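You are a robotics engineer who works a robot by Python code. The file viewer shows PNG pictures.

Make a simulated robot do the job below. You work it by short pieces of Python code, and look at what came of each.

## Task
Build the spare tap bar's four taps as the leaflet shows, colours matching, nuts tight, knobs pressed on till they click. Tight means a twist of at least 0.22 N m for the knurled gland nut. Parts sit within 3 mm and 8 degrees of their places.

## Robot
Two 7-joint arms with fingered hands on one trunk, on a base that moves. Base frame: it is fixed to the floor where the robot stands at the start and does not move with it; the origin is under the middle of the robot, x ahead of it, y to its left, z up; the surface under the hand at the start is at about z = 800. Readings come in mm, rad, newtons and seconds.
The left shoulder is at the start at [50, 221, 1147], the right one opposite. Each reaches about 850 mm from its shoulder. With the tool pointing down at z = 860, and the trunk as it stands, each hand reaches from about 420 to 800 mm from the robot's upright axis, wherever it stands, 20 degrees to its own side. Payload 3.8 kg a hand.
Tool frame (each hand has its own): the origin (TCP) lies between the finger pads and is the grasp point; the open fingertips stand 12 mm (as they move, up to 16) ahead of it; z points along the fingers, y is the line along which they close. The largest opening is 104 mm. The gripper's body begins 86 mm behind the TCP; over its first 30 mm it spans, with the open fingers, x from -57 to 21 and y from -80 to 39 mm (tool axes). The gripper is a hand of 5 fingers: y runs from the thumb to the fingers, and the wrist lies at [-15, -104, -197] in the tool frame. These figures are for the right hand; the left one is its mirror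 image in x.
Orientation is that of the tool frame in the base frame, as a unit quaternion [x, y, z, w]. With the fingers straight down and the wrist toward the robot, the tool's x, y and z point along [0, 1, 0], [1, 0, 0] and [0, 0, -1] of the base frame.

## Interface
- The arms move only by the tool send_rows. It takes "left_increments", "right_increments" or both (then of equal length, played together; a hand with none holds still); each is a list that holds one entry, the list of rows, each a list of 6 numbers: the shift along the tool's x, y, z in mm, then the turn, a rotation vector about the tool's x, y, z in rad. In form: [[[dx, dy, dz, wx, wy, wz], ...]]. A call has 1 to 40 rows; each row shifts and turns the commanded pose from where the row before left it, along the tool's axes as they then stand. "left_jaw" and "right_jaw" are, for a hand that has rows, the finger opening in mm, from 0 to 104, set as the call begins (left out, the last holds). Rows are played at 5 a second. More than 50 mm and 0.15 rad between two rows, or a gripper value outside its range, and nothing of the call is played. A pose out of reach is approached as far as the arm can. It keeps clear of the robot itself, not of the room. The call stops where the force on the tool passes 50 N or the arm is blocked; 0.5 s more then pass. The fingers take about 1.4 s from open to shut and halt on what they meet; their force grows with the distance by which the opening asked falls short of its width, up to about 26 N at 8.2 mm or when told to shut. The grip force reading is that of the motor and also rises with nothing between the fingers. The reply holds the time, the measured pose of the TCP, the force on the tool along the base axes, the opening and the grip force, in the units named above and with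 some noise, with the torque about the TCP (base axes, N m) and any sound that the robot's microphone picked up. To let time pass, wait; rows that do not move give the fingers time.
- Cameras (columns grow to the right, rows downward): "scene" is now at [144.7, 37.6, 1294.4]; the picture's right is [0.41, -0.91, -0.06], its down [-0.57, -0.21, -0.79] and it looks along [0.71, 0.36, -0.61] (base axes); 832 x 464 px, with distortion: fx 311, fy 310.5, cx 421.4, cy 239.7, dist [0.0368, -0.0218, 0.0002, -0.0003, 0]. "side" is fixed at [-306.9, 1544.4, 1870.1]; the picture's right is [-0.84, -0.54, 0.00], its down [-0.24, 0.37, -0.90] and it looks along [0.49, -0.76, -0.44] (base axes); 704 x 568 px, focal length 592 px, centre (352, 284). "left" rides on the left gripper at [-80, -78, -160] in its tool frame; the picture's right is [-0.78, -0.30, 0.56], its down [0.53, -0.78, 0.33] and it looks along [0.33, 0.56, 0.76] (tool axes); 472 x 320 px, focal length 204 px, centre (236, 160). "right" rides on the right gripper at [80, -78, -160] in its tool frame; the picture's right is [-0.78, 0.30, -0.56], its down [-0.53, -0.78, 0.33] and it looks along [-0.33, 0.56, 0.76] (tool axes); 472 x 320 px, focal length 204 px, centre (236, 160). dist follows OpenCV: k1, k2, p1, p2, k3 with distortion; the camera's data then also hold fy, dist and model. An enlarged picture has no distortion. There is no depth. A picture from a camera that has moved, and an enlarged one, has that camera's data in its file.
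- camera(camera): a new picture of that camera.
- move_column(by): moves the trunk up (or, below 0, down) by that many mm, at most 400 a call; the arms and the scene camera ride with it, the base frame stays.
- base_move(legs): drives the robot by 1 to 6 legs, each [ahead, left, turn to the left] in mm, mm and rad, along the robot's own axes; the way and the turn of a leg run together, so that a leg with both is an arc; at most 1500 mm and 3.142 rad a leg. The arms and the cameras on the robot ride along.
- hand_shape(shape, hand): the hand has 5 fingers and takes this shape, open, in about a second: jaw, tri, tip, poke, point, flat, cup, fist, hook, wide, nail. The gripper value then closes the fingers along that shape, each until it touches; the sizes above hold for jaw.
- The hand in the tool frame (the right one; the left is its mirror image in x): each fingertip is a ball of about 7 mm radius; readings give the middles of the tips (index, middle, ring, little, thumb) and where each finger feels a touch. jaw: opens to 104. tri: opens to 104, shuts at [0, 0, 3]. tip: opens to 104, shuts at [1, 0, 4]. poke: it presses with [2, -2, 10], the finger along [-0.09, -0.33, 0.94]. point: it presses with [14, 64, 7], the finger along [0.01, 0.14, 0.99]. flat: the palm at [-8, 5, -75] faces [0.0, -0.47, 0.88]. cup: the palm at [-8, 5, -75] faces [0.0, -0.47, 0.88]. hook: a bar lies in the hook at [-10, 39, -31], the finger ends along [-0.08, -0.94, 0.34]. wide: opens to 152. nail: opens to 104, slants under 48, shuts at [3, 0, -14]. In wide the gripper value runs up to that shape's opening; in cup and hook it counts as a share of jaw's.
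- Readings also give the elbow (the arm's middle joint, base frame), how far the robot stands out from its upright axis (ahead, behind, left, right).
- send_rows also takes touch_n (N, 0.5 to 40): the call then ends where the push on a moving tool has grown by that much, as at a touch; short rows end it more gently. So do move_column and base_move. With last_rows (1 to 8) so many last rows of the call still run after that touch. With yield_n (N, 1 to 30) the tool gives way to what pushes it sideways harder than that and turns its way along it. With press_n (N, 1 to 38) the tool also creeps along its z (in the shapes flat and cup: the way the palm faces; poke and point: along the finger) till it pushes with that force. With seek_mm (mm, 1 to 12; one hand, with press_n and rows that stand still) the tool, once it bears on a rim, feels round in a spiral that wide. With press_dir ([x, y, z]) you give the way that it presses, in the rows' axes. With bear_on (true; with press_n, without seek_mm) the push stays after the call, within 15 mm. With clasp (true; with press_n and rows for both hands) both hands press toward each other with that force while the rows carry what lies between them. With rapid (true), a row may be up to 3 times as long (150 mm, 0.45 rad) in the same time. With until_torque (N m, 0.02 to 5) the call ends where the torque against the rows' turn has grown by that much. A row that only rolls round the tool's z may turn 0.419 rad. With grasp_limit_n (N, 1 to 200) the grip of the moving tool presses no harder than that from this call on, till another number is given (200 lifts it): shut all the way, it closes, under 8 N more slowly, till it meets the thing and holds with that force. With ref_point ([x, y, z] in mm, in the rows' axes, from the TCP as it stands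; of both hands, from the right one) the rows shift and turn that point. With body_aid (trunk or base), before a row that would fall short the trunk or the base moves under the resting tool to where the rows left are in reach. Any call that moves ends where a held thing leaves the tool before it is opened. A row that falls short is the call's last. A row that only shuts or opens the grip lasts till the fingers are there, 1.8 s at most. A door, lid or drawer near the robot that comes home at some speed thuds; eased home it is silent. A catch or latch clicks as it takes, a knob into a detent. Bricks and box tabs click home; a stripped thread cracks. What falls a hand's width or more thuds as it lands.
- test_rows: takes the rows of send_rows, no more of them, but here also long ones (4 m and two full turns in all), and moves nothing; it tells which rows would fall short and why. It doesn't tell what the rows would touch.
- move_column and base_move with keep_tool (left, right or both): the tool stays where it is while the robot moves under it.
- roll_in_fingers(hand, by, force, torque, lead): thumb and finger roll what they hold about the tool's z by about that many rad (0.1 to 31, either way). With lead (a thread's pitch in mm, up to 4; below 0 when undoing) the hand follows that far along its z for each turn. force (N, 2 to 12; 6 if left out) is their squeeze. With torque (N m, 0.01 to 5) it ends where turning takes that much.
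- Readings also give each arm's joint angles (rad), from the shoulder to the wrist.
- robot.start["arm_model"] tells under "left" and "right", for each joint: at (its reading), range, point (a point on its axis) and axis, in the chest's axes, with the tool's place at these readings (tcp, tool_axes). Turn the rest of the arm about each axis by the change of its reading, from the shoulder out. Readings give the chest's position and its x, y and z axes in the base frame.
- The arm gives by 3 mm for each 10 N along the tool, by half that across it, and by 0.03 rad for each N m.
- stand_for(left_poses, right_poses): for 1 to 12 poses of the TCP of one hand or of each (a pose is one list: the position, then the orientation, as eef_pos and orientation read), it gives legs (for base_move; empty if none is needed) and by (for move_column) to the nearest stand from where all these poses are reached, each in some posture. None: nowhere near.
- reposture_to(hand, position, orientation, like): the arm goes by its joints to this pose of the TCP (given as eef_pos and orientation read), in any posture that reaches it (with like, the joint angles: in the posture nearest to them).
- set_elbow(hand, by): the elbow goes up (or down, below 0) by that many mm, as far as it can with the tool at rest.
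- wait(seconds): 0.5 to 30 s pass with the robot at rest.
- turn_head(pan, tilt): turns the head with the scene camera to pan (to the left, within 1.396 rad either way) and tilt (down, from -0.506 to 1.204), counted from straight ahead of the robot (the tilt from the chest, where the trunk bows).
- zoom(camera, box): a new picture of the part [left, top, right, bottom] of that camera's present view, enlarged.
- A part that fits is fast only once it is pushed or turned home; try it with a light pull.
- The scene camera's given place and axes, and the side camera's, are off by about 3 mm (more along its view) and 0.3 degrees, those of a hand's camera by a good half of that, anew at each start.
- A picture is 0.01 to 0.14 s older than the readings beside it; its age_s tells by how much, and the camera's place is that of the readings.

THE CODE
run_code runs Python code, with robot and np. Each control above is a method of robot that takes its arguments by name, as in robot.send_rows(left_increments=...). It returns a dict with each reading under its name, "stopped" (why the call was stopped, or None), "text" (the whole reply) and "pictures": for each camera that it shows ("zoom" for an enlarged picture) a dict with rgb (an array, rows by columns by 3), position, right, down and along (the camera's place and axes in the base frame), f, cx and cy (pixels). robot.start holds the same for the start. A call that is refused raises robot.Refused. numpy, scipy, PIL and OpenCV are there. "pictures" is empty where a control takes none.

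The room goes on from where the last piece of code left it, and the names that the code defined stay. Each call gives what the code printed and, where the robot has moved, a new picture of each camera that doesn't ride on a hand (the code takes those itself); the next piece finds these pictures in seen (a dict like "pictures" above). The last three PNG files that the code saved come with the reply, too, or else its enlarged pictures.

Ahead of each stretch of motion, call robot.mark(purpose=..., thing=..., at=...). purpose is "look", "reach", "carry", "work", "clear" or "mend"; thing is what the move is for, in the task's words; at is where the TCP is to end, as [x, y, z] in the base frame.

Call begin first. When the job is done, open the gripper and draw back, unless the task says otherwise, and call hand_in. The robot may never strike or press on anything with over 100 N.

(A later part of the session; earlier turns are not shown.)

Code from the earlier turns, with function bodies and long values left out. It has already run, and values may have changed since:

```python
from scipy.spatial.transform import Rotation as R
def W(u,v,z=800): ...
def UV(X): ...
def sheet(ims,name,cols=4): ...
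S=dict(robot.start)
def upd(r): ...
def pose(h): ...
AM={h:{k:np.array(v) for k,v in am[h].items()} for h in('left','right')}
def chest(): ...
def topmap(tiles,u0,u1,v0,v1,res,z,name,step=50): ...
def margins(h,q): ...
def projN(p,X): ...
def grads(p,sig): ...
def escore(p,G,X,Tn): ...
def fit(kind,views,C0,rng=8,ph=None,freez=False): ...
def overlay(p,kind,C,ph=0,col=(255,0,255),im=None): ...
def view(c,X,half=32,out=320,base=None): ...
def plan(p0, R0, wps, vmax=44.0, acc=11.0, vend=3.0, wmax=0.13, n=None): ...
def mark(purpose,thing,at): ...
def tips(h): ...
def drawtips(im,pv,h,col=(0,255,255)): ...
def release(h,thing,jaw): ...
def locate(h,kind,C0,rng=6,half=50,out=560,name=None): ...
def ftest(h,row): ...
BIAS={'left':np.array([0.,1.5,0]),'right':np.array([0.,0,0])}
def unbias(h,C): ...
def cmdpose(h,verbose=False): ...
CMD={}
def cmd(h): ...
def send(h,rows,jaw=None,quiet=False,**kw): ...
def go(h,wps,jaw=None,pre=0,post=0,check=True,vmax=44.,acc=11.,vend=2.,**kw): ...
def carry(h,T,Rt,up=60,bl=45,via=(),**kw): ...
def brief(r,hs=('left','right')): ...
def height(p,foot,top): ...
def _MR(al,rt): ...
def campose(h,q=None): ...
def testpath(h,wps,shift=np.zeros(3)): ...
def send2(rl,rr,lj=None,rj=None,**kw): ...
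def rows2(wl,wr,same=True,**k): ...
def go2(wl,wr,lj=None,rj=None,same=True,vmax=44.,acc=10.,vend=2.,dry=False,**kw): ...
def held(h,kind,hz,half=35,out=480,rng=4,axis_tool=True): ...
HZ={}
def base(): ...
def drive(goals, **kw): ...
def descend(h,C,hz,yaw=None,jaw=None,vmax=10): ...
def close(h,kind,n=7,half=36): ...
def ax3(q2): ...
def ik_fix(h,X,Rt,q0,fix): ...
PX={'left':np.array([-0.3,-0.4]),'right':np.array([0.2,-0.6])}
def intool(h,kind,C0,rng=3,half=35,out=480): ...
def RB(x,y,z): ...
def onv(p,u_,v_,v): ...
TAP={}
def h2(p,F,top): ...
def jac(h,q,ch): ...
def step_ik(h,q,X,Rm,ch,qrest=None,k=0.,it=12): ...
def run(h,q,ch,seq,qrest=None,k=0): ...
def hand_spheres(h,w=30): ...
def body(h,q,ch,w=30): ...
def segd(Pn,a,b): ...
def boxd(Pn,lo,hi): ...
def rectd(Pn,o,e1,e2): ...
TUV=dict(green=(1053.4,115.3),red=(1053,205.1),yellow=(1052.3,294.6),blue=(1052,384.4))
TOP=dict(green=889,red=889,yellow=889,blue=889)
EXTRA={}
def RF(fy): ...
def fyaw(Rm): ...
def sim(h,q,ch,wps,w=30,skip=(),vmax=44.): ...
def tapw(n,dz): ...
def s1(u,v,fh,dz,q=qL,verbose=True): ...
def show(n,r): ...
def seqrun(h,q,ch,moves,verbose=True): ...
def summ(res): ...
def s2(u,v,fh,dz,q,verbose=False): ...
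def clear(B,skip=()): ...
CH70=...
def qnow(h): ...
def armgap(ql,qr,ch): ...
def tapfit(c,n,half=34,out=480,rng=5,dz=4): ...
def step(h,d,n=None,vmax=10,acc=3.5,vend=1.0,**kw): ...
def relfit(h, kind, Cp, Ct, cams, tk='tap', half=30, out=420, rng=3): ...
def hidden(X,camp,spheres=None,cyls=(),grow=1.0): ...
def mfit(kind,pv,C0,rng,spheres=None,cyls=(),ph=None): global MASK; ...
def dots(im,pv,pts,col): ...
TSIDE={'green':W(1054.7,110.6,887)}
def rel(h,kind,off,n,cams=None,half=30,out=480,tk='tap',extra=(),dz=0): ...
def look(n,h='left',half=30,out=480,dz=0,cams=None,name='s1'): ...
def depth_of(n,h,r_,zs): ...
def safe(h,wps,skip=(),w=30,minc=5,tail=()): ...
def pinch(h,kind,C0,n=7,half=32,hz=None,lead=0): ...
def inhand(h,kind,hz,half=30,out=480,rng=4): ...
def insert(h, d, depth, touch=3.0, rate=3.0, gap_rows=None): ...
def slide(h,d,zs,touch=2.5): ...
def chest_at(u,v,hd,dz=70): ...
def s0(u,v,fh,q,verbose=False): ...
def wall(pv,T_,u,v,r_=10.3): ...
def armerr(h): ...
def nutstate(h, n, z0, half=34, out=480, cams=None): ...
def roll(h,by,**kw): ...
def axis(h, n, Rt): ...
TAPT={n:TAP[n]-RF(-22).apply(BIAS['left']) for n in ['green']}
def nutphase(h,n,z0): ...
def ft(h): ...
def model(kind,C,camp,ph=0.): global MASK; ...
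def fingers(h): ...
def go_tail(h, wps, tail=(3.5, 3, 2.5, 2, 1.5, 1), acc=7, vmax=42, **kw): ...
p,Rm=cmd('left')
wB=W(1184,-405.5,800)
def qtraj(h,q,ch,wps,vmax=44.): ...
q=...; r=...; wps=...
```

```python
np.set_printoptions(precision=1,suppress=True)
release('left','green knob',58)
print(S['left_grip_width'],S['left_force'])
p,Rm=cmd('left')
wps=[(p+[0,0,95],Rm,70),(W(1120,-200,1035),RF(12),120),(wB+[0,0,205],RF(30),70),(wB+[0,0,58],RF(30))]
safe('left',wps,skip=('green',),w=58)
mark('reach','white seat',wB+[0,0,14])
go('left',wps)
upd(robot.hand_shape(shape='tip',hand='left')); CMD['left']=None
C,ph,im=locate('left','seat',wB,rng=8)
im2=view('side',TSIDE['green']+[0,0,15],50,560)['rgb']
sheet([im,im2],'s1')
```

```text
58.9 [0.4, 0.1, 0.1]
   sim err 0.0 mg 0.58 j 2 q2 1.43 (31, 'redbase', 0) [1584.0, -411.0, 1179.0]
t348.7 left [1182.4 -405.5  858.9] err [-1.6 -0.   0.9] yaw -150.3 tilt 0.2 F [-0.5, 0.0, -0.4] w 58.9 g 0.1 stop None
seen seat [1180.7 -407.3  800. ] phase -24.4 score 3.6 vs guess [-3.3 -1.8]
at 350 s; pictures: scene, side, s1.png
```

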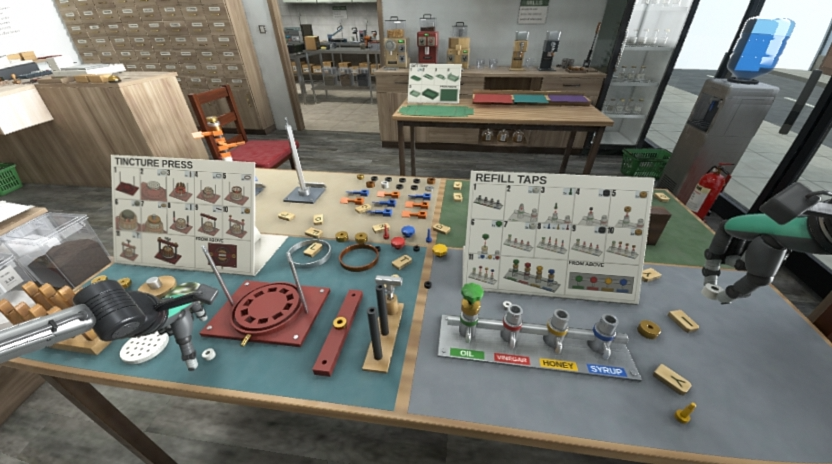

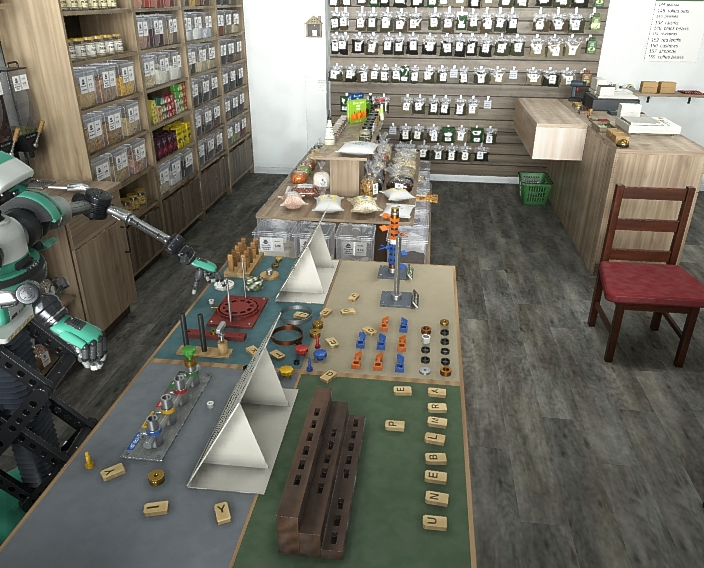

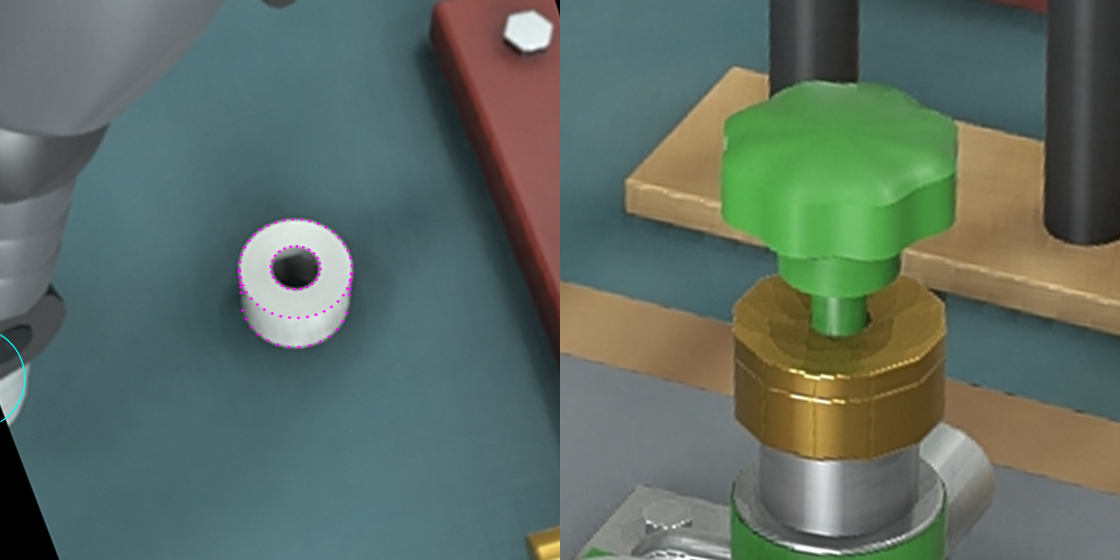

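```python
descend('left',C,14.2,jaw=36,vmax=7)
offL,im0,im1=pinch('left','seat',C,n=6,hz=14.2)
sheet([im0,im1],'s1'); print(HZ)
```

```text
t354.7 left [1181.9 -406.6  813.7] err [-0.4 -0.4 -0.5] yaw -150.0 tilt 0.2 F [-0.6, 0.1, 0.3] w 33.7 g 0.0 stop None
before [-1.8  1.3 13.1] score 3.11 corr [-1.7 -0.4] -0.8
t356.4 left [1180.7 -404.9  815.5] err [-1.1 -0.4  0.5] yaw -150.3 tilt 0.1 F [0.2, 0.7, 0.8] w 14.7 g 5.8 stop None
held seat uvz [1182.9 -405.8  799.7] tool [ 1.2 -0.1 15.1] score 2.5 touch [[-0.1, 7.9, 4.3], [1.0, -11.9, 2.7]]
tips [-0.6, 12.7, 3.9] [-0.2, -16.6, 3.1]
{'left': np.float64(15.151140835553292), 'right': np.float64(12.866710920884202)}
at 356 s; pictures: scene, side, s1.png
```

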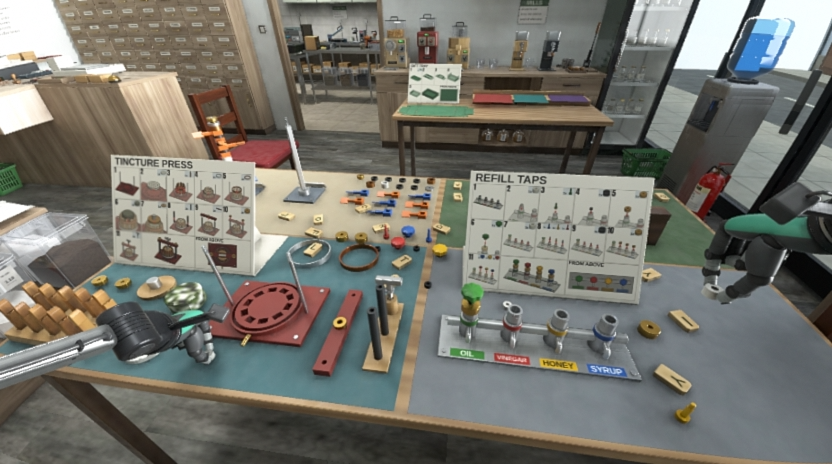

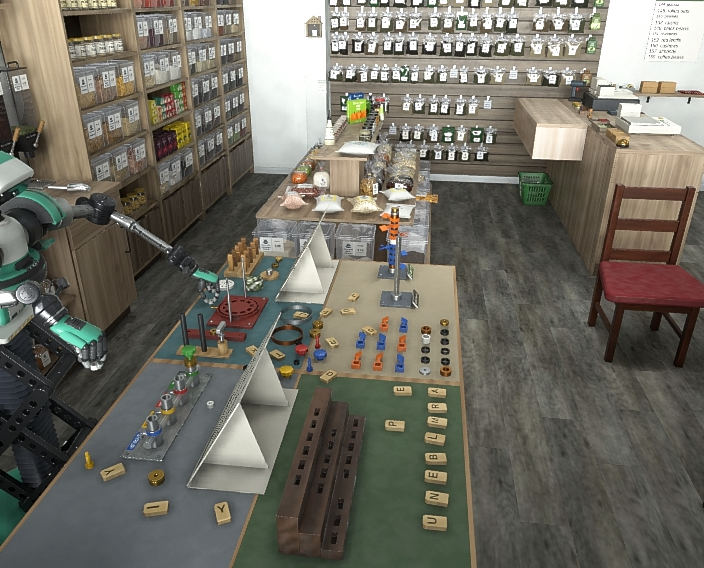

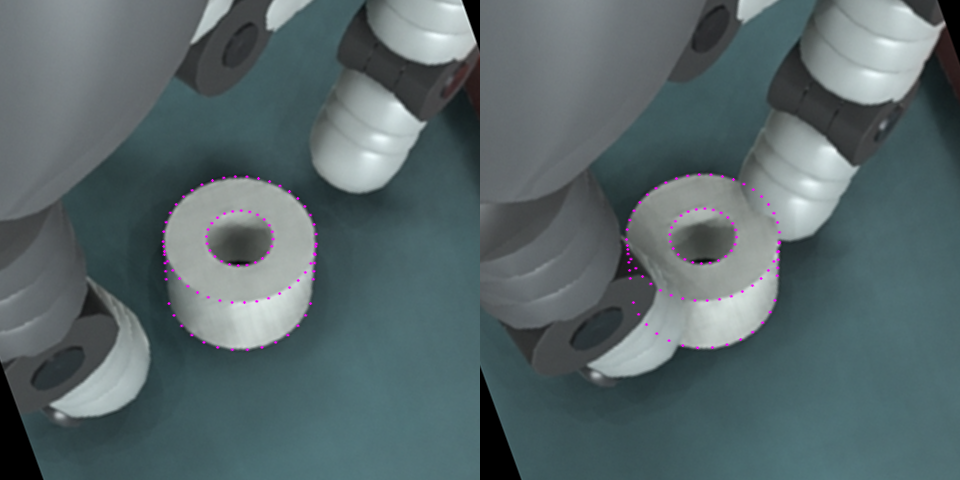

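```python
PARTS=dict(rs=(716,-144,33),bs=(716,-9,33),k3=(920,10,13),k1=(766,-40,13),k2=(782,-157,13),nC=(737,-223,15),nD=(739,-285,15),rk=(760,-98,23),bk=(694,-79,23),yk=(786,29,23),wA=(967,208,14),ys=(1186,485,33),nA=(994,509,15))
def tp(n,dz): return TAPT[n]+[0,0,dz]
def lmoves(FY,ft=-25):
    mv=[]; zc=1000
    def trip(name,tap,last,hz):
        u,v,z=PARTS[name]; f=FY[name]
        mv.append((name,[(tp(last,zc-887),RF(ft),50),(W(960,40,zc+10),RF((ft+f)/2),80),(W(u,v,zc-30),RF(f),70),(W(u,v,800+z),RF(f))],(last,)))
        mv.append((name+'>'+tap,[(W(u,v,zc-30),RF(f),70),(W(960,40,zc+10),RF((ft+f)/2),80),(tp(tap,zc-887),RF(ft),50),(tp(tap,hz),RF(ft))],(tap,)))
    mv.append(('seat',[(tp('red',13),RF(ft))],('red',)))
    last='red'
    for name,tap,hz in [('rs','red',17),('bs','blue',17),('k3','blue',13),('k1','yellow',13),('k2','red',13),('nC','yellow',8),('nD','red',8),('bk','blue',40),('yk','yellow',40),('rk','red',40)]:
        trip(name,tap,last,hz); last=tap
    return mv
FY=dict(rs=0,bs=-30,k3=-25,k1=-20,k2=35,nC=10,nD=15,rk=-5,bk=-10,yk=-35)
def relpose(X,Rm,b_from,b_to):
    # pose that rides with the base
    Ra=R.from_euler('z',np.radians(b_to[2]-b_from[2])); return W(b_to[0],b_to[1],0)+Ra.apply(X-W(b_from[0],b_from[1],0)),Ra*Rm
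S0=(1630,99.5,-171.85)
import time; t0=time.time()
for v0,fh in [(0,-25),(40,-25),(0,-35),(40,-15),(-40,-35),(80,-15)]:
    S2=(1495,v0,-180+fh); ch=chest_at(*S2)
    X0,R0=relpose(tp('red',150),RF(-25),S2,S0)
    q,r=sim('left',qnow('left'),chest(),[(pose('left')[0]+[0,0,215],RF(25),80),(X0,R0)])
    print(S2,'start',UV(X0),round(fyaw(R0))); show('  lift',r)
    q,res=seqrun('left',q,ch,lmoves(FY),verbose=False); print('   ',summ(res)); print('     ',[(n,r['cl'][:2]) for n,r in res if r['cl'][0]<15],[(n,float(r['err'])) for n,r in res if r['err']>0.3],[(n,float(r['mg']),r['j']) for n,r in res if r['mg']<0.2])
print(time.time()-t0)
```

```text
(1495, 0, -205) start [1143.4   31.4 1037. ] 8
     lift err 0.0 mg 0.43 j 6 q2 1.44 (10, 'redbase', 0) [1378.0, -268.0, 1190.0]
    err 0.0 seat | mg 0.22 j2 bs>blue | cl (15, 'leaf1', 4) yk | q2 1.34 nD
      [] [] []
(1495, 40, -205) start [1165.3   -2.  1037. ] 8
     lift err 0.0 mg 0.39 j 4 q2 1.44 (10, 'redbase', 0) [1401.0, -301.0, 1190.0]
    err 0.0 seat | mg 0.35 j4 rs | cl (15, 'leaf1', 4) yk | q2 1.42 nD
      [] [] []
(1495, 0, -215) start [1162.6  -52.  1037. ] 18
     lift err 0.0 mg 0.37 j 6 q2 1.44 (10, 'redbase', 0) [1418.0, -323.0, 1191.0]
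    err 0.0 seat | mg 0.28 j4 bs | cl (15, 'leaf1', 4) yk | q2 1.64 nD
      [] [] []
(1495, 40, -195) start [1154.7   80.2 1037. ] -2
     lift err 0.0 mg 0.41 j 4 q2 1.44 (10, 'redbase', 0) [1367.0, -246.0, 1190.0]
    err 46.8 bk | mg 0.13 j2 bs>blue | cl (15, 'leaf1', 4) yk | q2 1.12 nD
      [] [('bs', 35.7), ('bk', 46.8)] [('bs>blue', 0.13, 2), ('k3', 0.14, 2), ('k3>blue', 0.13, 2), ('k1', 0.14, 2), ('bk', 0.17, 4), ('bk>blue', 0.13, 2), ('yk', 0.14, 2)]
(1495, -40, -215) start [1135.3  -22.8 1037. ] 18
     lift err 0.0 mg 0.38 j 6 q2 1.44 (10, 'redbase', 0) [1393.0, -292.0, 1191.0]
    err 0.0 seat | mg 0.28 j6 k2 | cl (15, 'leaf1', 4) yk | q2 1.56 nD
      [] [] []
(1495, 80, -195) start [1170.4   43.4 1037. ] -2
     lift err 0.0 mg 0.38 j 4 q2 1.44 (10, 'redbase', 0) [1386.0, -281.0, 1189.0]
    err 42.5 bk | mg 0.24 j4 bk | cl (15, 'leaf1', 4) yk | q2 1.2 nD
      [] [('bs', 30.2), ('bk', 42.5)] []
15.071396350860596
at 356 s; pictures: none, as the robot has not moved
```

```python
np.set_printoptions(precision=2,suppress=True)
S2=(1495,15,-205); ch2=chest_at(*S2)
def rmoves(ft,FYR):
    mv=[]; zc=980
    mv.append(('seat',[(tp('blue',zc-887),RF(ft),60),(tp('blue',13),RF(ft))],('blue',)))
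    last='blue'
    for name,tap,hz in [('wA','yellow',13),('ys','yellow',17),('nA','blue',8)]:
        u,v,z=PARTS[name]; f=FYR[name]
        mv.append((name,[(tp(last,zc-887),RF(ft),50),(W(u,v,zc-20),RF(f),70),(W(u,v,800+z),RF(f))],(last,)))
        mv.append((name+'>'+tap,[(W(u,v,zc-20),RF(f),70),(tp(tap,zc-887),RF(ft),50),(tp(tap,hz),RF(ft))],(tap,)))
        last=tap
    return mv
for ft_ in (-25,-10,5,20):
    print('ft',ft_)
    q,res=seqrun('right',qnow('right'),ch2,rmoves(ft_,dict(wA=20,ys=-20,nA=-10)),verbose=True); print(q)
# yaw choice for wA: clearance of the hand alone
for h in('left','right'):
  for f in range(-90,91,15):
    s=hand_spheres(h,36); X=W(967,208,814); B=np.c_[X+RF(f).apply(s[:,:3]),s[:,3]]
    print(h,f,clear(B),end='; ')
  print()
```

```text
ft -25
   seat err 0.0 mg 0.29 j 5 q2 1.71 (34, 'pipe', 5) [1460.0, 469.0, 1078.0]
   wA err 0.9 mg 0.0 j 7 q2 0.73 (13, 'red', 8) [1364.0, 378.0, 1054.0]
   wA>yellow err 0.0 mg 0.02 j 7 q2 0.6 (17, 'red', 8) [1426.0, 448.0, 1070.0]
   ys err 0.0 mg 0.22 j 5 q2 1.33 (49, 'pipe', 5) [1600.0, 507.0, 1131.0]
   ys>yellow err 0.0 mg 0.19 j 5 q2 1.34 (38, 'pipe', 5) [1426.0, 447.0, 1068.0]
   nA err 4.2 mg 0.0 j 7 q2 0.72 (37, 'leaf1', 1) [1416.0, 451.0, 1084.0]
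   nA>blue err 0.0 mg 0.02 j 7 q2 0.79 (33, 'pipe', 5) [1457.0, 479.0, 1097.0]
[ 1.03  0.76 -1.17  1.75 -2.53  1.2  -2.16]
ft -10
   seat err 0.0 mg 0.38 j 4 q2 1.72 (34, 'pipe', 5) [1471.0, 476.0, 1082.0]
   wA err 1.0 mg 0.0 j 7 q2 0.78 (13, 'red', 8) [1364.0, 378.0, 1054.0]
   wA>yellow err 0.0 mg 0.02 j 7 q2 0.66 (17, 'red', 8) [1440.0, 459.0, 1075.0]
   ys err 0.0 mg 0.35 j 5 q2 1.33 (50, 'pipe', 5) [1600.0, 508.0, 1131.0]
   ys>yellow err 0.0 mg 0.32 j 5 q2 1.34 (38, 'pipe', 5) [1440.0, 458.0, 1074.0]
   nA err 4.2 mg 0.0 j 7 q2 0.73 (37, 'leaf1', 1) [1416.0, 451.0, 1084.0]
   nA>blue err 0.0 mg 0.02 j 7 q2 0.83 (34, 'pipe', 5) [1469.0, 485.0, 1100.0]
[ 1.02  0.81 -1.14  1.73 -2.37  1.05 -2.48]
ft 5
   seat err 0.0 mg 0.09 j 7 q2 1.72 (35, 'pipe', 5) [1474.0, 479.0, 1086.0]
   wA err 1.1 mg 0.0 j 7 q2 0.8 (13, 'red', 8) [1364.0, 378.0, 1054.0]
   wA>yellow err 0.0 mg 0.01 j 7 q2 0.7 (16, 'red', 8) [1449.0, 466.0, 1080.0]
   ys err 0.0 mg 0.36 j 7 q2 1.33 (50, 'pipe', 5) [1600.0, 507.0, 1130.0]
   ys>yellow err 0.0 mg 0.35 j 7 q2 1.33 (39, 'pipe', 5) [1449.0, 465.0, 1078.0]
   nA err 4.3 mg 0.0 j 7 q2 0.74 (37, 'leaf1', 1) [1416.0, 451.0, 1083.0]
   nA>blue err 0.0 mg 0.02 j 7 q2 0.84 (35, 'pipe', 5) [1473.0, 487.0, 1102.0]
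[ 1.01  0.82 -1.11  1.67 -2.15  0.95 -2.87]
ft 20
   seat err 55.7 mg 0.0 j 7 q2 1.71 (37, 'pipe', 5) [1457.0, 503.0, 1168.0]
   wA err 31.0 mg 0.0 j 7 q2 0.89 (13, 'red', 8) [1332.0, 399.0, 1131.0]
   wA>yellow err 0.0 mg 0.17 j 7 q2 0.78 (16, 'red', 8) [1427.0, 492.0, 1181.0]
   ys err 0.0 mg 0.15 j 7 q2 1.37 (49, 'pipe', 5) [1575.0, 522.0, 1183.0]
   ys>yellow err 0.0 mg 0.15 j 7 q2 1.37 (38, 'pipe', 5) [1426.0, 493.0, 1187.0]
   nA err 0.0 mg 0.13 j 7 q2 0.83 (38, 'leaf1', 1) [1399.0, 467.0, 1143.0]
   nA>blue err 52.8 mg 0.0 j 7 q2 0.89 (37, 'pipe', 5) [1449.0, 503.0, 1190.0]
[ 1.53  0.85 -1.78  1.57 -1.59  0.63 -3.  ]
left -90 (6, 'green', 23); left -75 (16, 'green', 23); left -60 (15, 'leaf1', 12); left -45 (10, 'green', 22); left -30 (8, 'green', 22); left -15 (12, 'red', 8); left 0 (8, 'red', 8); left 15 (11, 'red', 8); left 30 (18, 'red', 8); left 45 (25, 'leaf1', 0); left 60 (28, 'red', 15); left 75 (20, 'red', 15); left 90 (16, 'red', 15); 
right -90 (15, 'red', 15); right -75 (11, 'green', 22); right -60 (8, 'green', 22); right -45 (12, 'green', 22); right -30 (19, 'red', 8); right -15 (12, 'red', 8); right 0 (6, 'green', 23); right 15 (11, 'red', 8); right 30 (18, 'red', 8); right 45 (16, 'leaf1', 12); right 60 (15, 'leaf1', 12); right 75 (17, 'leaf1', 12); right 90 (22, 'leaf1', 12);
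at 356 s; pictures: none, as the robot has not moved
```

```python
for ft_,FYR in [(-10,dict(wA=-30,ys=-20,nA=-25)),(-10,dict(wA=-20,ys=-30,nA=-35)),(-5,dict(wA=-38,ys=-10,nA=-25))]:
    print('ft',ft_)
    q,res=seqrun('right',qnow('right'),ch2,rmoves(ft_,FYR),verbose=True); print(q)
# left alternative for wA
X0,R0=relpose(tp('red',150),RF(-25),S2,S0)
qL0,r=sim('left',qnow('left'),chest(),[(pose('left')[0]+[0,0,215],RF(25),80),(X0,R0)])
for f in(-15,15,30,45):
    q,res=seqrun('left',qL0,ch2,[('seat',[(tp('red',13),RF(-25))],('red',)),('wA',[(tp('red',85),RF(-25),40),(W(967,208,960),RF(f),40),(W(967,208,814),RF(f))],()),('wA>y',[(W(967,208,960),RF(f),40),(tp('yellow',75),RF(-25),40),(tp('yellow',13),RF(-25))],('yellow',))])
print('gap at start',armgap(qL0,qnow('right'),ch2))
```

```text
ft -10
   seat err 0.0 mg 0.38 j 4 q2 1.72 (34, 'pipe', 5) [1471.0, 476.0, 1082.0]
   wA err 0.0 mg 0.0 j 5 q2 0.78 (19, 'red', 8) [1346.0, 338.0, 1045.0]
   wA>yellow err 0.0 mg 0.02 j 5 q2 0.65 (22, 'red', 8) [1442.0, 455.0, 1068.0]
   ys err 0.0 mg 0.33 j 5 q2 1.32 (50, 'pipe', 5) [1602.0, 505.0, 1125.0]
   ys>yellow err 0.0 mg 0.31 j 5 q2 1.32 (38, 'pipe', 5) [1442.0, 454.0, 1066.0]
   nA err 0.0 mg 0.33 j 5 q2 0.69 (41, 'leaf1', 0) [1417.0, 441.0, 1068.0]
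   nA>blue err 0.0 mg 0.39 j 7 q2 0.78 (34, 'pipe', 5) [1472.0, 474.0, 1077.0]
[ 0.9   0.76 -0.99  1.73 -2.42  1.11 -2.55]
ft -10
   seat err 0.0 mg 0.38 j 4 q2 1.72 (34, 'pipe', 5) [1471.0, 476.0, 1082.0]
   wA err 0.0 mg 0.05 j 5 q2 0.78 (14, 'red', 8) [1354.0, 351.0, 1044.0]
   wA>yellow err 0.0 mg 0.07 j 5 q2 0.65 (17, 'red', 8) [1442.0, 455.0, 1067.0]
   ys err 0.0 mg 0.27 j 5 q2 1.28 (50, 'pipe', 5) [1596.0, 503.0, 1117.0]
   ys>yellow err 0.0 mg 0.31 j 5 q2 1.28 (38, 'pipe', 5) [1442.0, 454.0, 1066.0]
   nA err 0.0 mg 0.27 j 5 q2 0.67 (36, 'pipe', 7) [1412.0, 436.0, 1066.0]
   nA>blue err 0.0 mg 0.28 j 5 q2 0.78 (34, 'pipe', 5) [1472.0, 474.0, 1077.0]
[ 0.9   0.76 -0.99  1.73 -2.42  1.11 -2.55]
ft -5
   seat err 0.0 mg 0.34 j 7 q2 1.72 (35, 'pipe', 5) [1473.0, 478.0, 1083.0]
   wA err 0.2 mg 0.0 j 5 q2 0.79 (16, 'green', 22) [1336.0, 328.0, 1051.0]
   wA>yellow err 0.0 mg 0.01 j 5 q2 0.68 (26, 'green', 22) [1444.0, 462.0, 1077.0]
   ys err 0.0 mg 0.36 j 7 q2 1.36 (50, 'pipe', 5) [1602.0, 509.0, 1136.0]
   ys>yellow err 0.0 mg 0.36 j 7 q2 1.36 (39, 'pipe', 5) [1444.0, 461.0, 1075.0]
   nA err 0.0 mg 0.4 j 5 q2 0.72 (41, 'leaf1', 0) [1417.0, 444.0, 1073.0]
   nA>blue err 0.0 mg 0.34 j 7 q2 0.81 (35, 'pipe', 5) [1473.0, 479.0, 1086.0]
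[ 0.94  0.79 -1.03  1.71 -2.33  1.05 -2.65]
   seat err 0.0 mg 0.44 j 6 q2 0.54 (32, 'green', 15) [1088.0, -172.0, 1131.0]
   wA err 0.0 mg 0.53 j 6 q2 0.54 (12, 'red', 8) [1100.0, -148.0, 1102.0]
   wA>y err 0.0 mg 0.55 j 6 q2 0.49 (15, 'red', 8) [1102.0, -84.0, 1131.0]
   seat err 0.0 mg 0.44 j 6 q2 0.54 (32, 'green', 15) [1088.0, -172.0, 1131.0]
   wA err 0.0 mg 0.24 j 6 q2 0.54 (11, 'red', 8) [1113.0, -95.0, 1096.0]
   wA>y err 0.0 mg 0.25 j 6 q2 0.31 (14, 'red', 8) [1102.0, -84.0, 1132.0]
   seat err 0.0 mg 0.44 j 6 q2 0.54 (32, 'green', 15) [1088.0, -172.0, 1131.0]
   wA err 0.0 mg 0.1 j 6 q2 0.54 (16, 'red', 0) [1124.0, -66.0, 1093.0]
   wA>y err 0.0 mg 0.11 j 6 q2 0.27 (21, 'red', 8) [1101.0, -84.0, 1132.0]
   seat err 0.0 mg 0.44 j 6 q2 0.54 (32, 'green', 15) [1088.0, -172.0, 1131.0]
   wA err 0.2 mg 0.0 j 6 q2 0.54 (17, 'red', 0) [1140.0, -35.0, 1093.0]
   wA>y err 0.0 mg 0.01 j 6 q2 0.27 (31, 'red', 8) [1101.0, -84.0, 1133.0]
gap at start 192.458615958617
at 356 s; pictures: none, as the robot has not moved
```

```python
S2=(1499,12,-205.5); ch2=chest_at(*S2)
qb,r=sim('right',qnow('right'),ch2,[(tp('blue',93),RF(-10),60),(tp('blue',13),RF(-10))],skip=('blue',)); show('R blue',r)
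for vv in(209,170,140):
    X0,R0=relpose(W(1049,vv,1035),RF(-25),S2,S0)
    wl=[(pose('left')[0]+[0,0,225],RF(25),90),(X0,R0)]
    qL0,r=sim('left',qnow('left'),chest(),wl); show(str(UV(X0)),r); print('gap',armgap(qL0,qb,ch2))
    cl=[]
    for t in np.linspace(0,1,8):
        c=chest_at(*(np.array(S0)+t*(np.array(S2)-np.array(S0)))); cl.append((clear(body('left',qL0,c))[:2],clear(body('right',qnow('right'),c))[:2]))
    print(cl)
q,res=seqrun('left',qL0,ch2,lmoves(FY),verbose=False); print('   ',summ(res))
print(S['stands out'])
```

```text
R blue err 0.0 mg 0.38 j 4 q2 1.71 (34, 'pipe', 5) [1472.0, 471.0, 1081.0]
   [1146.24   14.14 1035.  ] err 0.0 mg 0.44 j 6 q2 1.44 (10, 'redbase', 0) [1387.0, -282.0, 1189.0]
gap 64.00612311116976
[((100, 'post2'), (181, 'blue')), ((108, 'green'), (193, 'blue')), ((87, 'green'), (209, 'blue')), ((77, 'green'), (227, 'blue')), ((77, 'green'), (247, 'blue')), ((85, 'green'), (268, 'blue')), ((93, 'green'), (289, 'blue')), ((107, 'green'), (311, 'blue'))]
   [1167.85  -18.33 1035.  ] err 0.0 mg 0.39 j 4 q2 1.44 (10, 'redbase', 0) [1411.0, -314.0, 1189.0]
gap 100.23369933611983
[((78, 'post1'), (181, 'blue')), ((96, 'post2'), (193, 'blue')), ((109, 'green'), (209, 'blue')), ((89, 'green'), (227, 'blue')), ((78, 'green'), (247, 'blue')), ((76, 'green'), (268, 'blue')), ((81, 'green'), (289, 'blue')), ((87, 'green'), (311, 'blue'))]
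   [1184.48  -43.3  1035.  ] err 0.0 mg 0.34 j 4 q2 1.44 (10, 'redbase', 0) [1432.0, -336.0, 1190.0]
gap 117.77526717718959
[((71, 'post1'), (181, 'blue')), ((81, 'post1'), (193, 'blue')), ((96, 'post2'), (209, 'blue')), ((106, 'green'), (227, 'blue')), ((88, 'green'), (247, 'blue')), ((78, 'green'), (268, 'blue')), ((77, 'green'), (289, 'blue')), ((79, 'green'), (311, 'blue'))]
    err 0.0 seat | mg 0.28 j2 k3>blue | cl (15, 'leaf1', 4) yk | q2 1.36 nD
[558.0, 388.0, 551.0, 580.0]
at 356 s; pictures: none, as the robot has not moved
```

```python
np.set_printoptions(precision=1,suppress=True)
X0,R0=relpose(W(1049,190,1030),RF(-25),S2,S0)
p,Rm=cmd('left')
wl=[(p+[0,0,232],RF(25),90),(X0,R0)]
safe('left',wl)
mark('carry','white seat',tp('red',14))
go('left',wl,acc=9)
offL,im=inhand('left','seat',HZ['left'])
if S['left_grip_width']>10:
    r=drive([S2]); print(r['text'])
sheet([im],'s1')
```

```text
sim err 0.0 mg 0.41 j 4 q2 1.44 (11, 'redbase', 0) [1398.0, -298.0, 1187.0]
t360.4 left [1153.9   -0.5 1029.6] err [-2.9  1.2 -0.4] yaw -171.3 tilt 0.1 F [0.0, 0.2, 0.4] w 14.1 g 6.3 stop None
in hand seat [ 1.1  0.1 15.2] 3.1
legs [[117.54, 107.46, -0.59]]
base [1503.3   13.2] -204.68
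t362.2 left [1051.8  187.6 1028.2] err  yaw 155.8 tilt 0.1 F [-0.1, 0.2, 0.3] w 13.6 g 6.3 stop None
t362.2 right [1278.   555.1 1073.2] err  yaw 150.4 tilt 0.0 F [0.2, -0.7, -0.2] w 12.4 g 6.5 stop None
time_s: 362.2
left_eef_pos: [874.0, 614.5, 1028.2]
left_orientation: [0.712, -0.702, -0.001, 0.0]
left_force: [-0.1, 0.2, 0.3]
left_ft_torque: [-0.01, 0.0, -0.04]
left_grip_width: 13.6
left_grasp_force: 6.3
left_shape: tip
left_fingertips: [[0.1, 13.8, 4.4], [9.2, -1.5, -59.1], [25.0, -4.5, -66.7], [37.3, -6.4, -69.7], [-0.9, -15.8, 2.8]]
left_touch: [[0.4, 9.6, 3.8], -, -, -, [0.1, -10.5, 3.4]]
left_joint angles: [1.508, 0.59, -1.414, 1.983, 0.867, -1.559, 1.353]
left_elbow: [1072.6, 290.2, 1188.7]
right_eef_pos: [923.7, 1043.2, 1073.2]
right_orientation: [-0.678, 0.735, 0.0, 0.0]
right_force: [0.2, -0.7, -0.2]
right_ft_torque: [0.0, -0.02, 0.04]
right_grip_width: 12.4
right_grasp_force: 6.5
right_shape: tip
right_fingertips: [[1.2, 11.6, 3.7], [-7.8, -2.1, -59.5], [-24.7, -4.0, -65.1], [-36.5, -4.5, -70.6], [-0.5, -16.5, 3.0]]
right_touch: [[1.1, 8.1, 3.7], -, -, -, [0.9, -10.9, 3.0]]
right_joint angles: [0.955, 1.772, -0.789, 2.133, -1.749, 1.031, -2.552]
right_elbow: [1341.7, 1160.2, 1256.7]
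trunk travel left (down, up): [-294.0, 163.0]
robot x, y, heading: [1356.9, 647.3, -3.136]
stands out: [528.0, 340.0, 421.0, 579.0]
chest position: [1366.4, 647.6, 1221.3]
chest axes: [[-0.9974, -0.0043, -0.0726], [0.0044, -1.0, -0.0008], [-0.0726, -0.0011, 0.9974]]
head pan, tilt: [0.002, 0.552]
at 362 s; pictures: scene, side, s1.png
```

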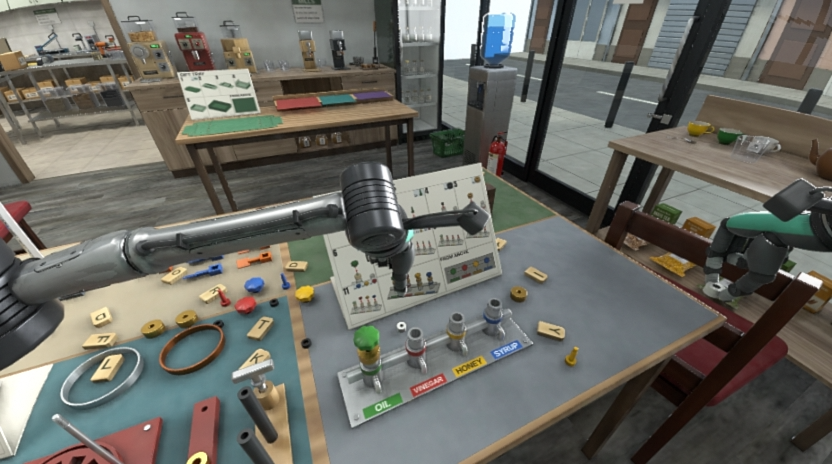

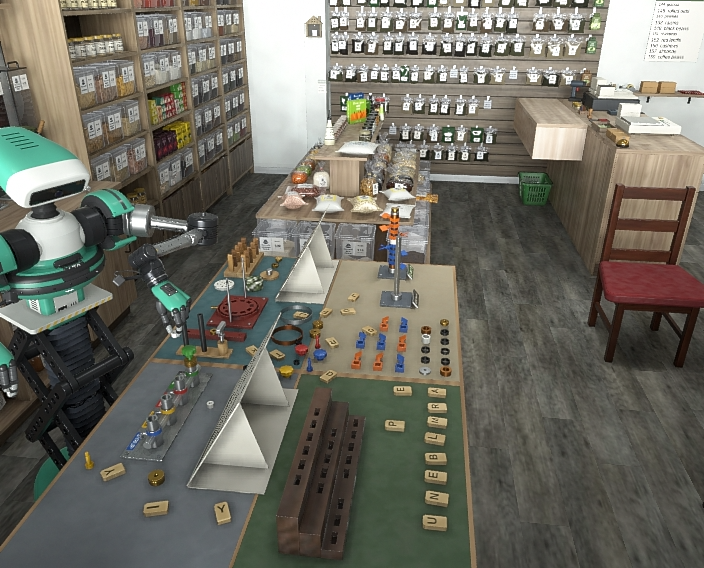

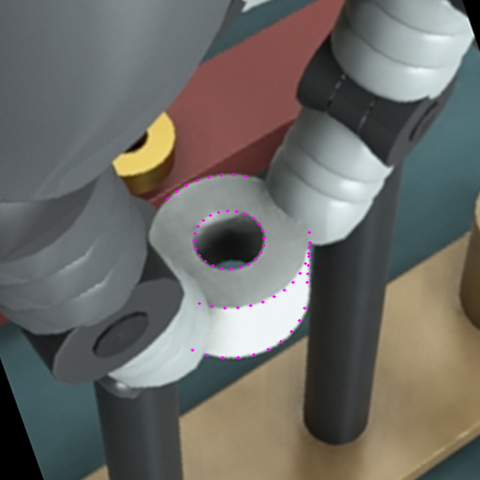

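```python
ims=[]
for n in('red','yellow','blue'):
    pv=view('left',TAP[n]+[0,0,-5],32,400)
    T_,_,s_,pts=mfit('tap',pv,TAP[n],5,fingers('left')); print(n,UV(T_),round(s_,2)); ims.append(dots(pv['rgb'].copy(),pv,pts,(0,255,255)))
offL,im=inhand('left','seat',HZ['left'],out=400); ims.append(im)
pv=view('left',W(967,208,806),40,400); Cw,ph,s_=fit('seat',[pv],W(967,208,800),8); print(UV(Cw),s_); ims.append(overlay(pv,'seat',Cw,ph))
for n in('red','yellow','blue'):
    pv=view('scene',TAP[n]+[0,0,-5],32,400)
    T_,_,s_,pts=mfit('tap',pv,TAP[n],7,fingers('left')); print(n,UV(T_),round(s_,2)); ims.append(dots(pv['rgb'].copy(),pv,pts,(0,255,255)))
sheet(ims,'s1')
```

```text
red [1049.1  212.3  887. ] 2.99
yellow [1049.   302.3  887. ] 2.66
blue [1048.9  392.3  887. ] 2.75
in hand seat [ 0.9  1.2 15.2] 2.92
[963.5 216.  800. ] 3.802913765791821
red [1051.9  208.4  887. ] 2.55
yellow [1051.2  298.6  887. ] 2.15
blue [1050.5  388.9  887. ] 2.49
at 362 s; pictures: s1.png
```

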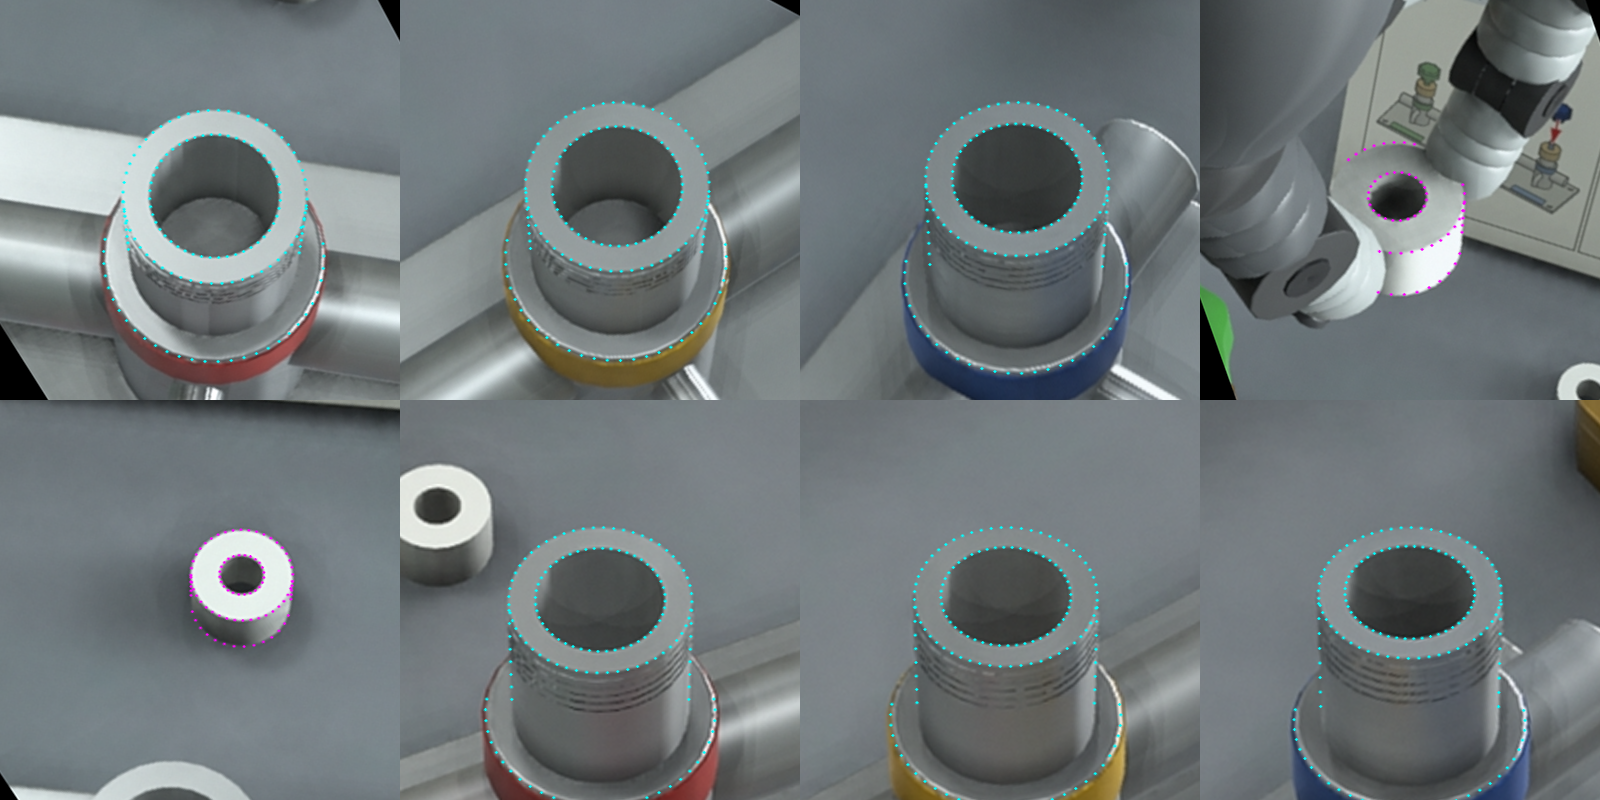

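```python
for n,uv in dict(red=(1049.5,211.2),yellow=(1049.2,301.2),blue=(1048.9,391.2)).items():
    TAP[n]=W(*uv,887); TAPT[n]=W(uv[0]+1.9,uv[1]-0.7,887)
def hover(h,n,off,gap,fy,via=(),thing='',skip=(),w=30,**kw):
    Rt=RF(fy); T=TAP[n]-Rt.apply(off)+[0,0,gap]
    wps=list(via)+[(T+[0,0,40],Rt,25),(T,Rt)]
    safe(h,wps,skip=(n,)+tuple(skip),w=w); mark('carry',thing,T-[0,0,gap]); return go_tail(h,wps,**kw)
hover('left','red',offL,4.5,-25,thing='white seat')
d,ims,res=rel('left','seat',offL,'red'); print(d,armerr('left')); sheet(ims,'s1')
```

```text
sim err 0.0 mg 0.47 j 6 q2 0.58 (37, 'green', 15) [1101.0, -172.0, 1137.0]
t365.4 left [1049.9  212.6  906.4] err [-1.   1.1 -0.3] yaw 154.8 tilt 0.1 F [0.1, 0.7, -0.3] w 13.7 g 5.7 stop None
   left tap [1049.3  210.5  887. ] rel [1.1 0.9 3.9] tool [-1.3 -0.6 -3.9] scores 2.09 2.85
   side tap [1054.2  200.9  887. ] rel [1.7 0.2 3.9] tool [-1.  -1.5 -3.9] scores 0 3.15
rel uvz [1.4 1.  4.4] tool [-1.5 -0.8 -4.4] miss 0.04
[-1.5 -0.8 -4.4] [-0.5  0.4  0.4]
at 365 s; pictures: scene, side, s1.png
```

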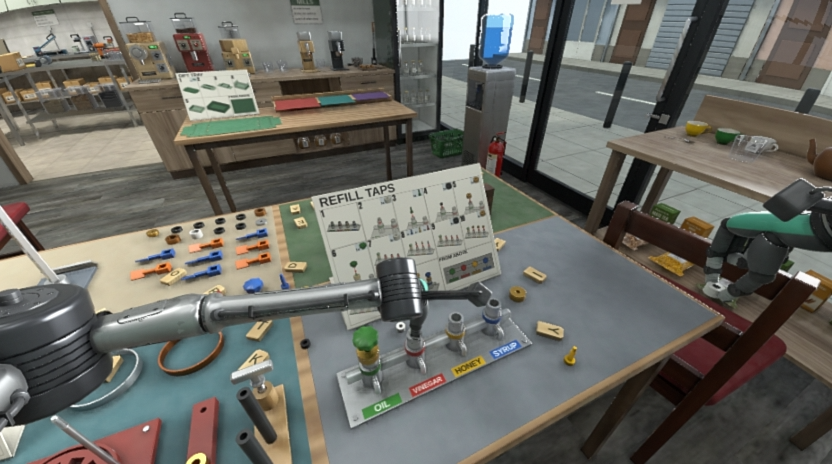

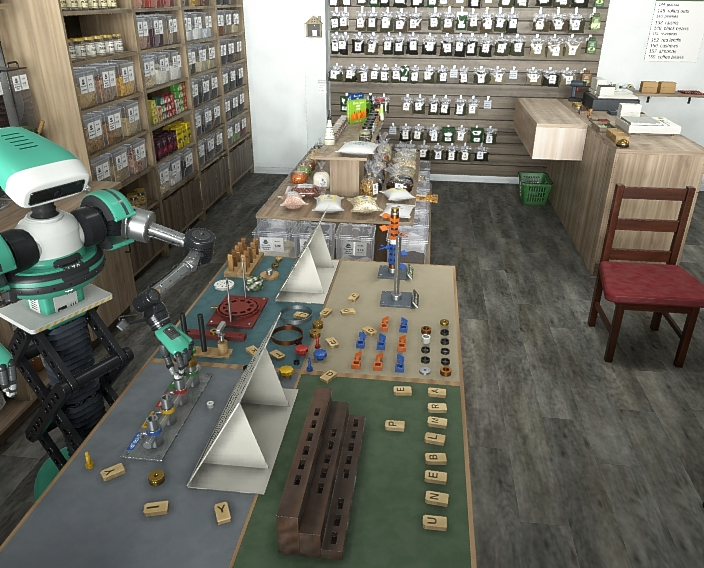

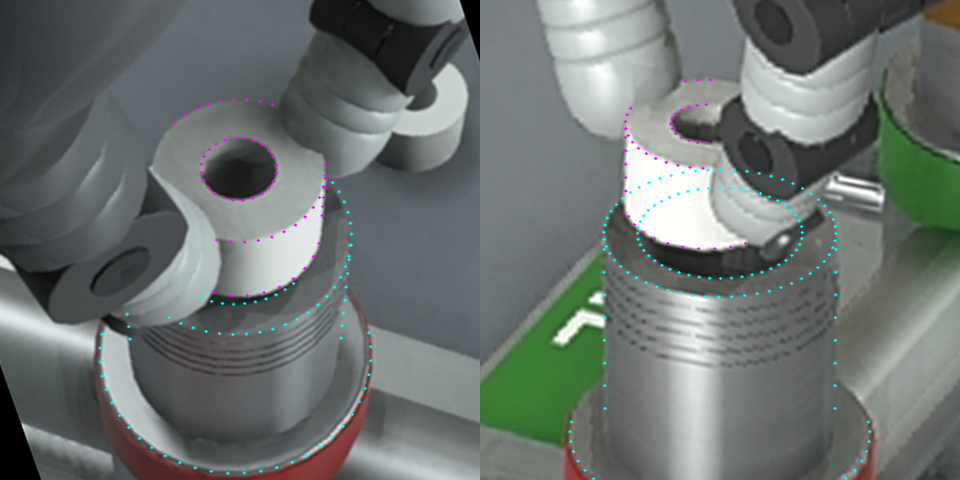

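```python
def nudge(h,d,dz,k=0.5):
    e=armerr(h); c=-(np.array(d[:2])-k*e[:2]); print('nudge',c)
    return send(h,[[float(c[0]*0.6),float(c[1]*0.6),dz*0.5,0,0,0],[float(c[0]*0.4),float(c[1]*0.4),dz*0.5,0,0,0]],quiet=True)
nudge('left',d,2.6)
d,ims,res=rel('left','seat',offL,'red'); print(d,armerr('left')); sheet(ims,'s1')
```

```text
nudge [1.3 1. ]
   left tap [1049.   209.5  887. ] rel [1.1 0.5 1.5] tool [-1.  -0.8 -1.5] scores 2.16 2.83
   side tap [1054.2  200.9  887. ] rel [1.1 1.2 1.5] tool [-1.6 -0.5 -1.5] scores 0 3.09
rel uvz [1.2 0.6 1.3] tool [-1.  -0.8 -1.3] miss 0.28
[-1.  -0.8 -1.3] [-0.  -0.5  0.2]
at 366 s; pictures: scene, side, s1.png
```

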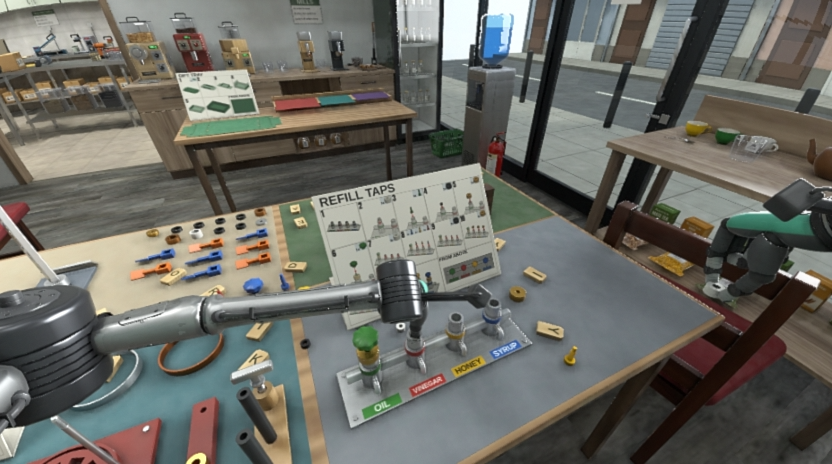

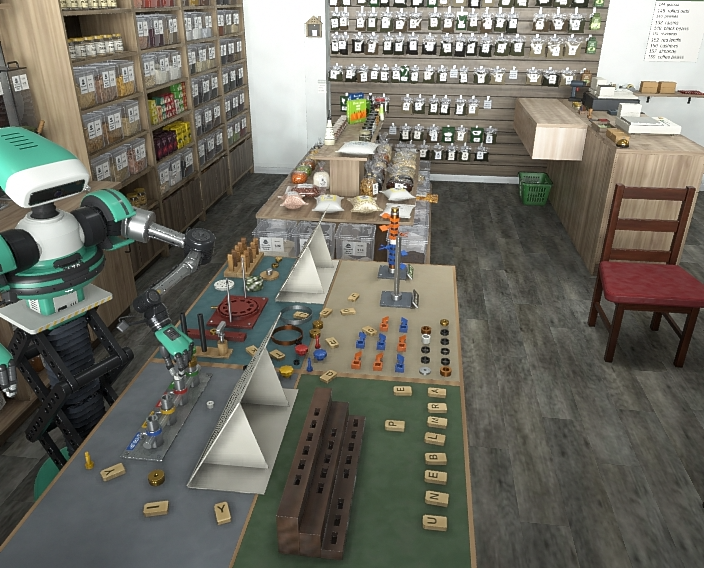

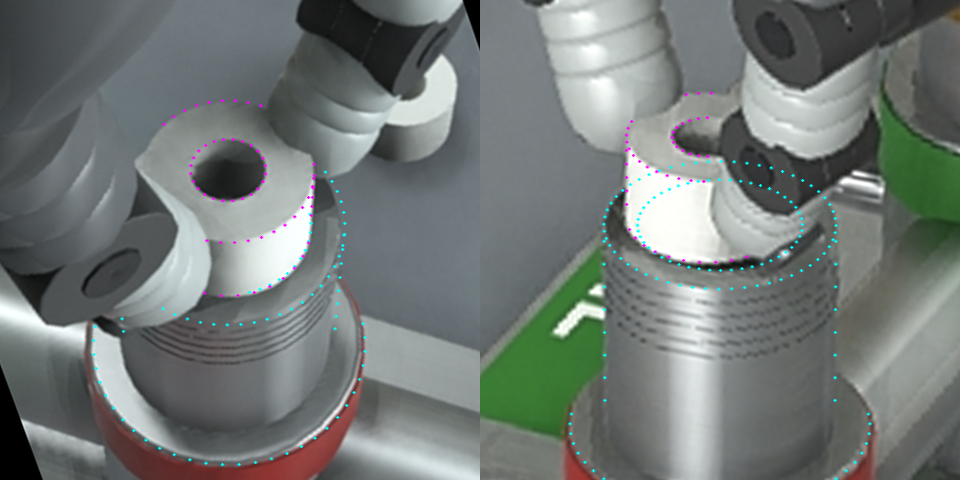

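```python
r=slide('left',np.array([-1.0,-0.7,-1.3]),[0.2,0.3,0.6,1,1.2,1.2],touch=2.5)
d,ims,res=rel('left','seat',offL,'red'); print(d,armerr('left')); sheet(ims,'s1')
```

```text
t367.6 [1048.5  209.7  901. ] F [0.2, 0.7, 0.7] went down 3.1 of 4.5 gap was 1.3 |  []
   left tap [1047.7  209.7  887. ] rel [-0.4 -0.2 -2.4] tool [0.4 0.3 2.4] scores 2.12 2.54
   side tap [1054.2  200.9  887. ] rel [-0.5 -0.7 -2.4] tool [0.9 0.1 2.4] scores 0 2.39
rel uvz [-0.5 -0.3 -2.4] tool [0.5 0.3 2.4] miss 0.25
[0.5 0.3 2.4] [ 0.3 -0.6 -0.4]
at 368 s; pictures: scene, side, s1.png
```

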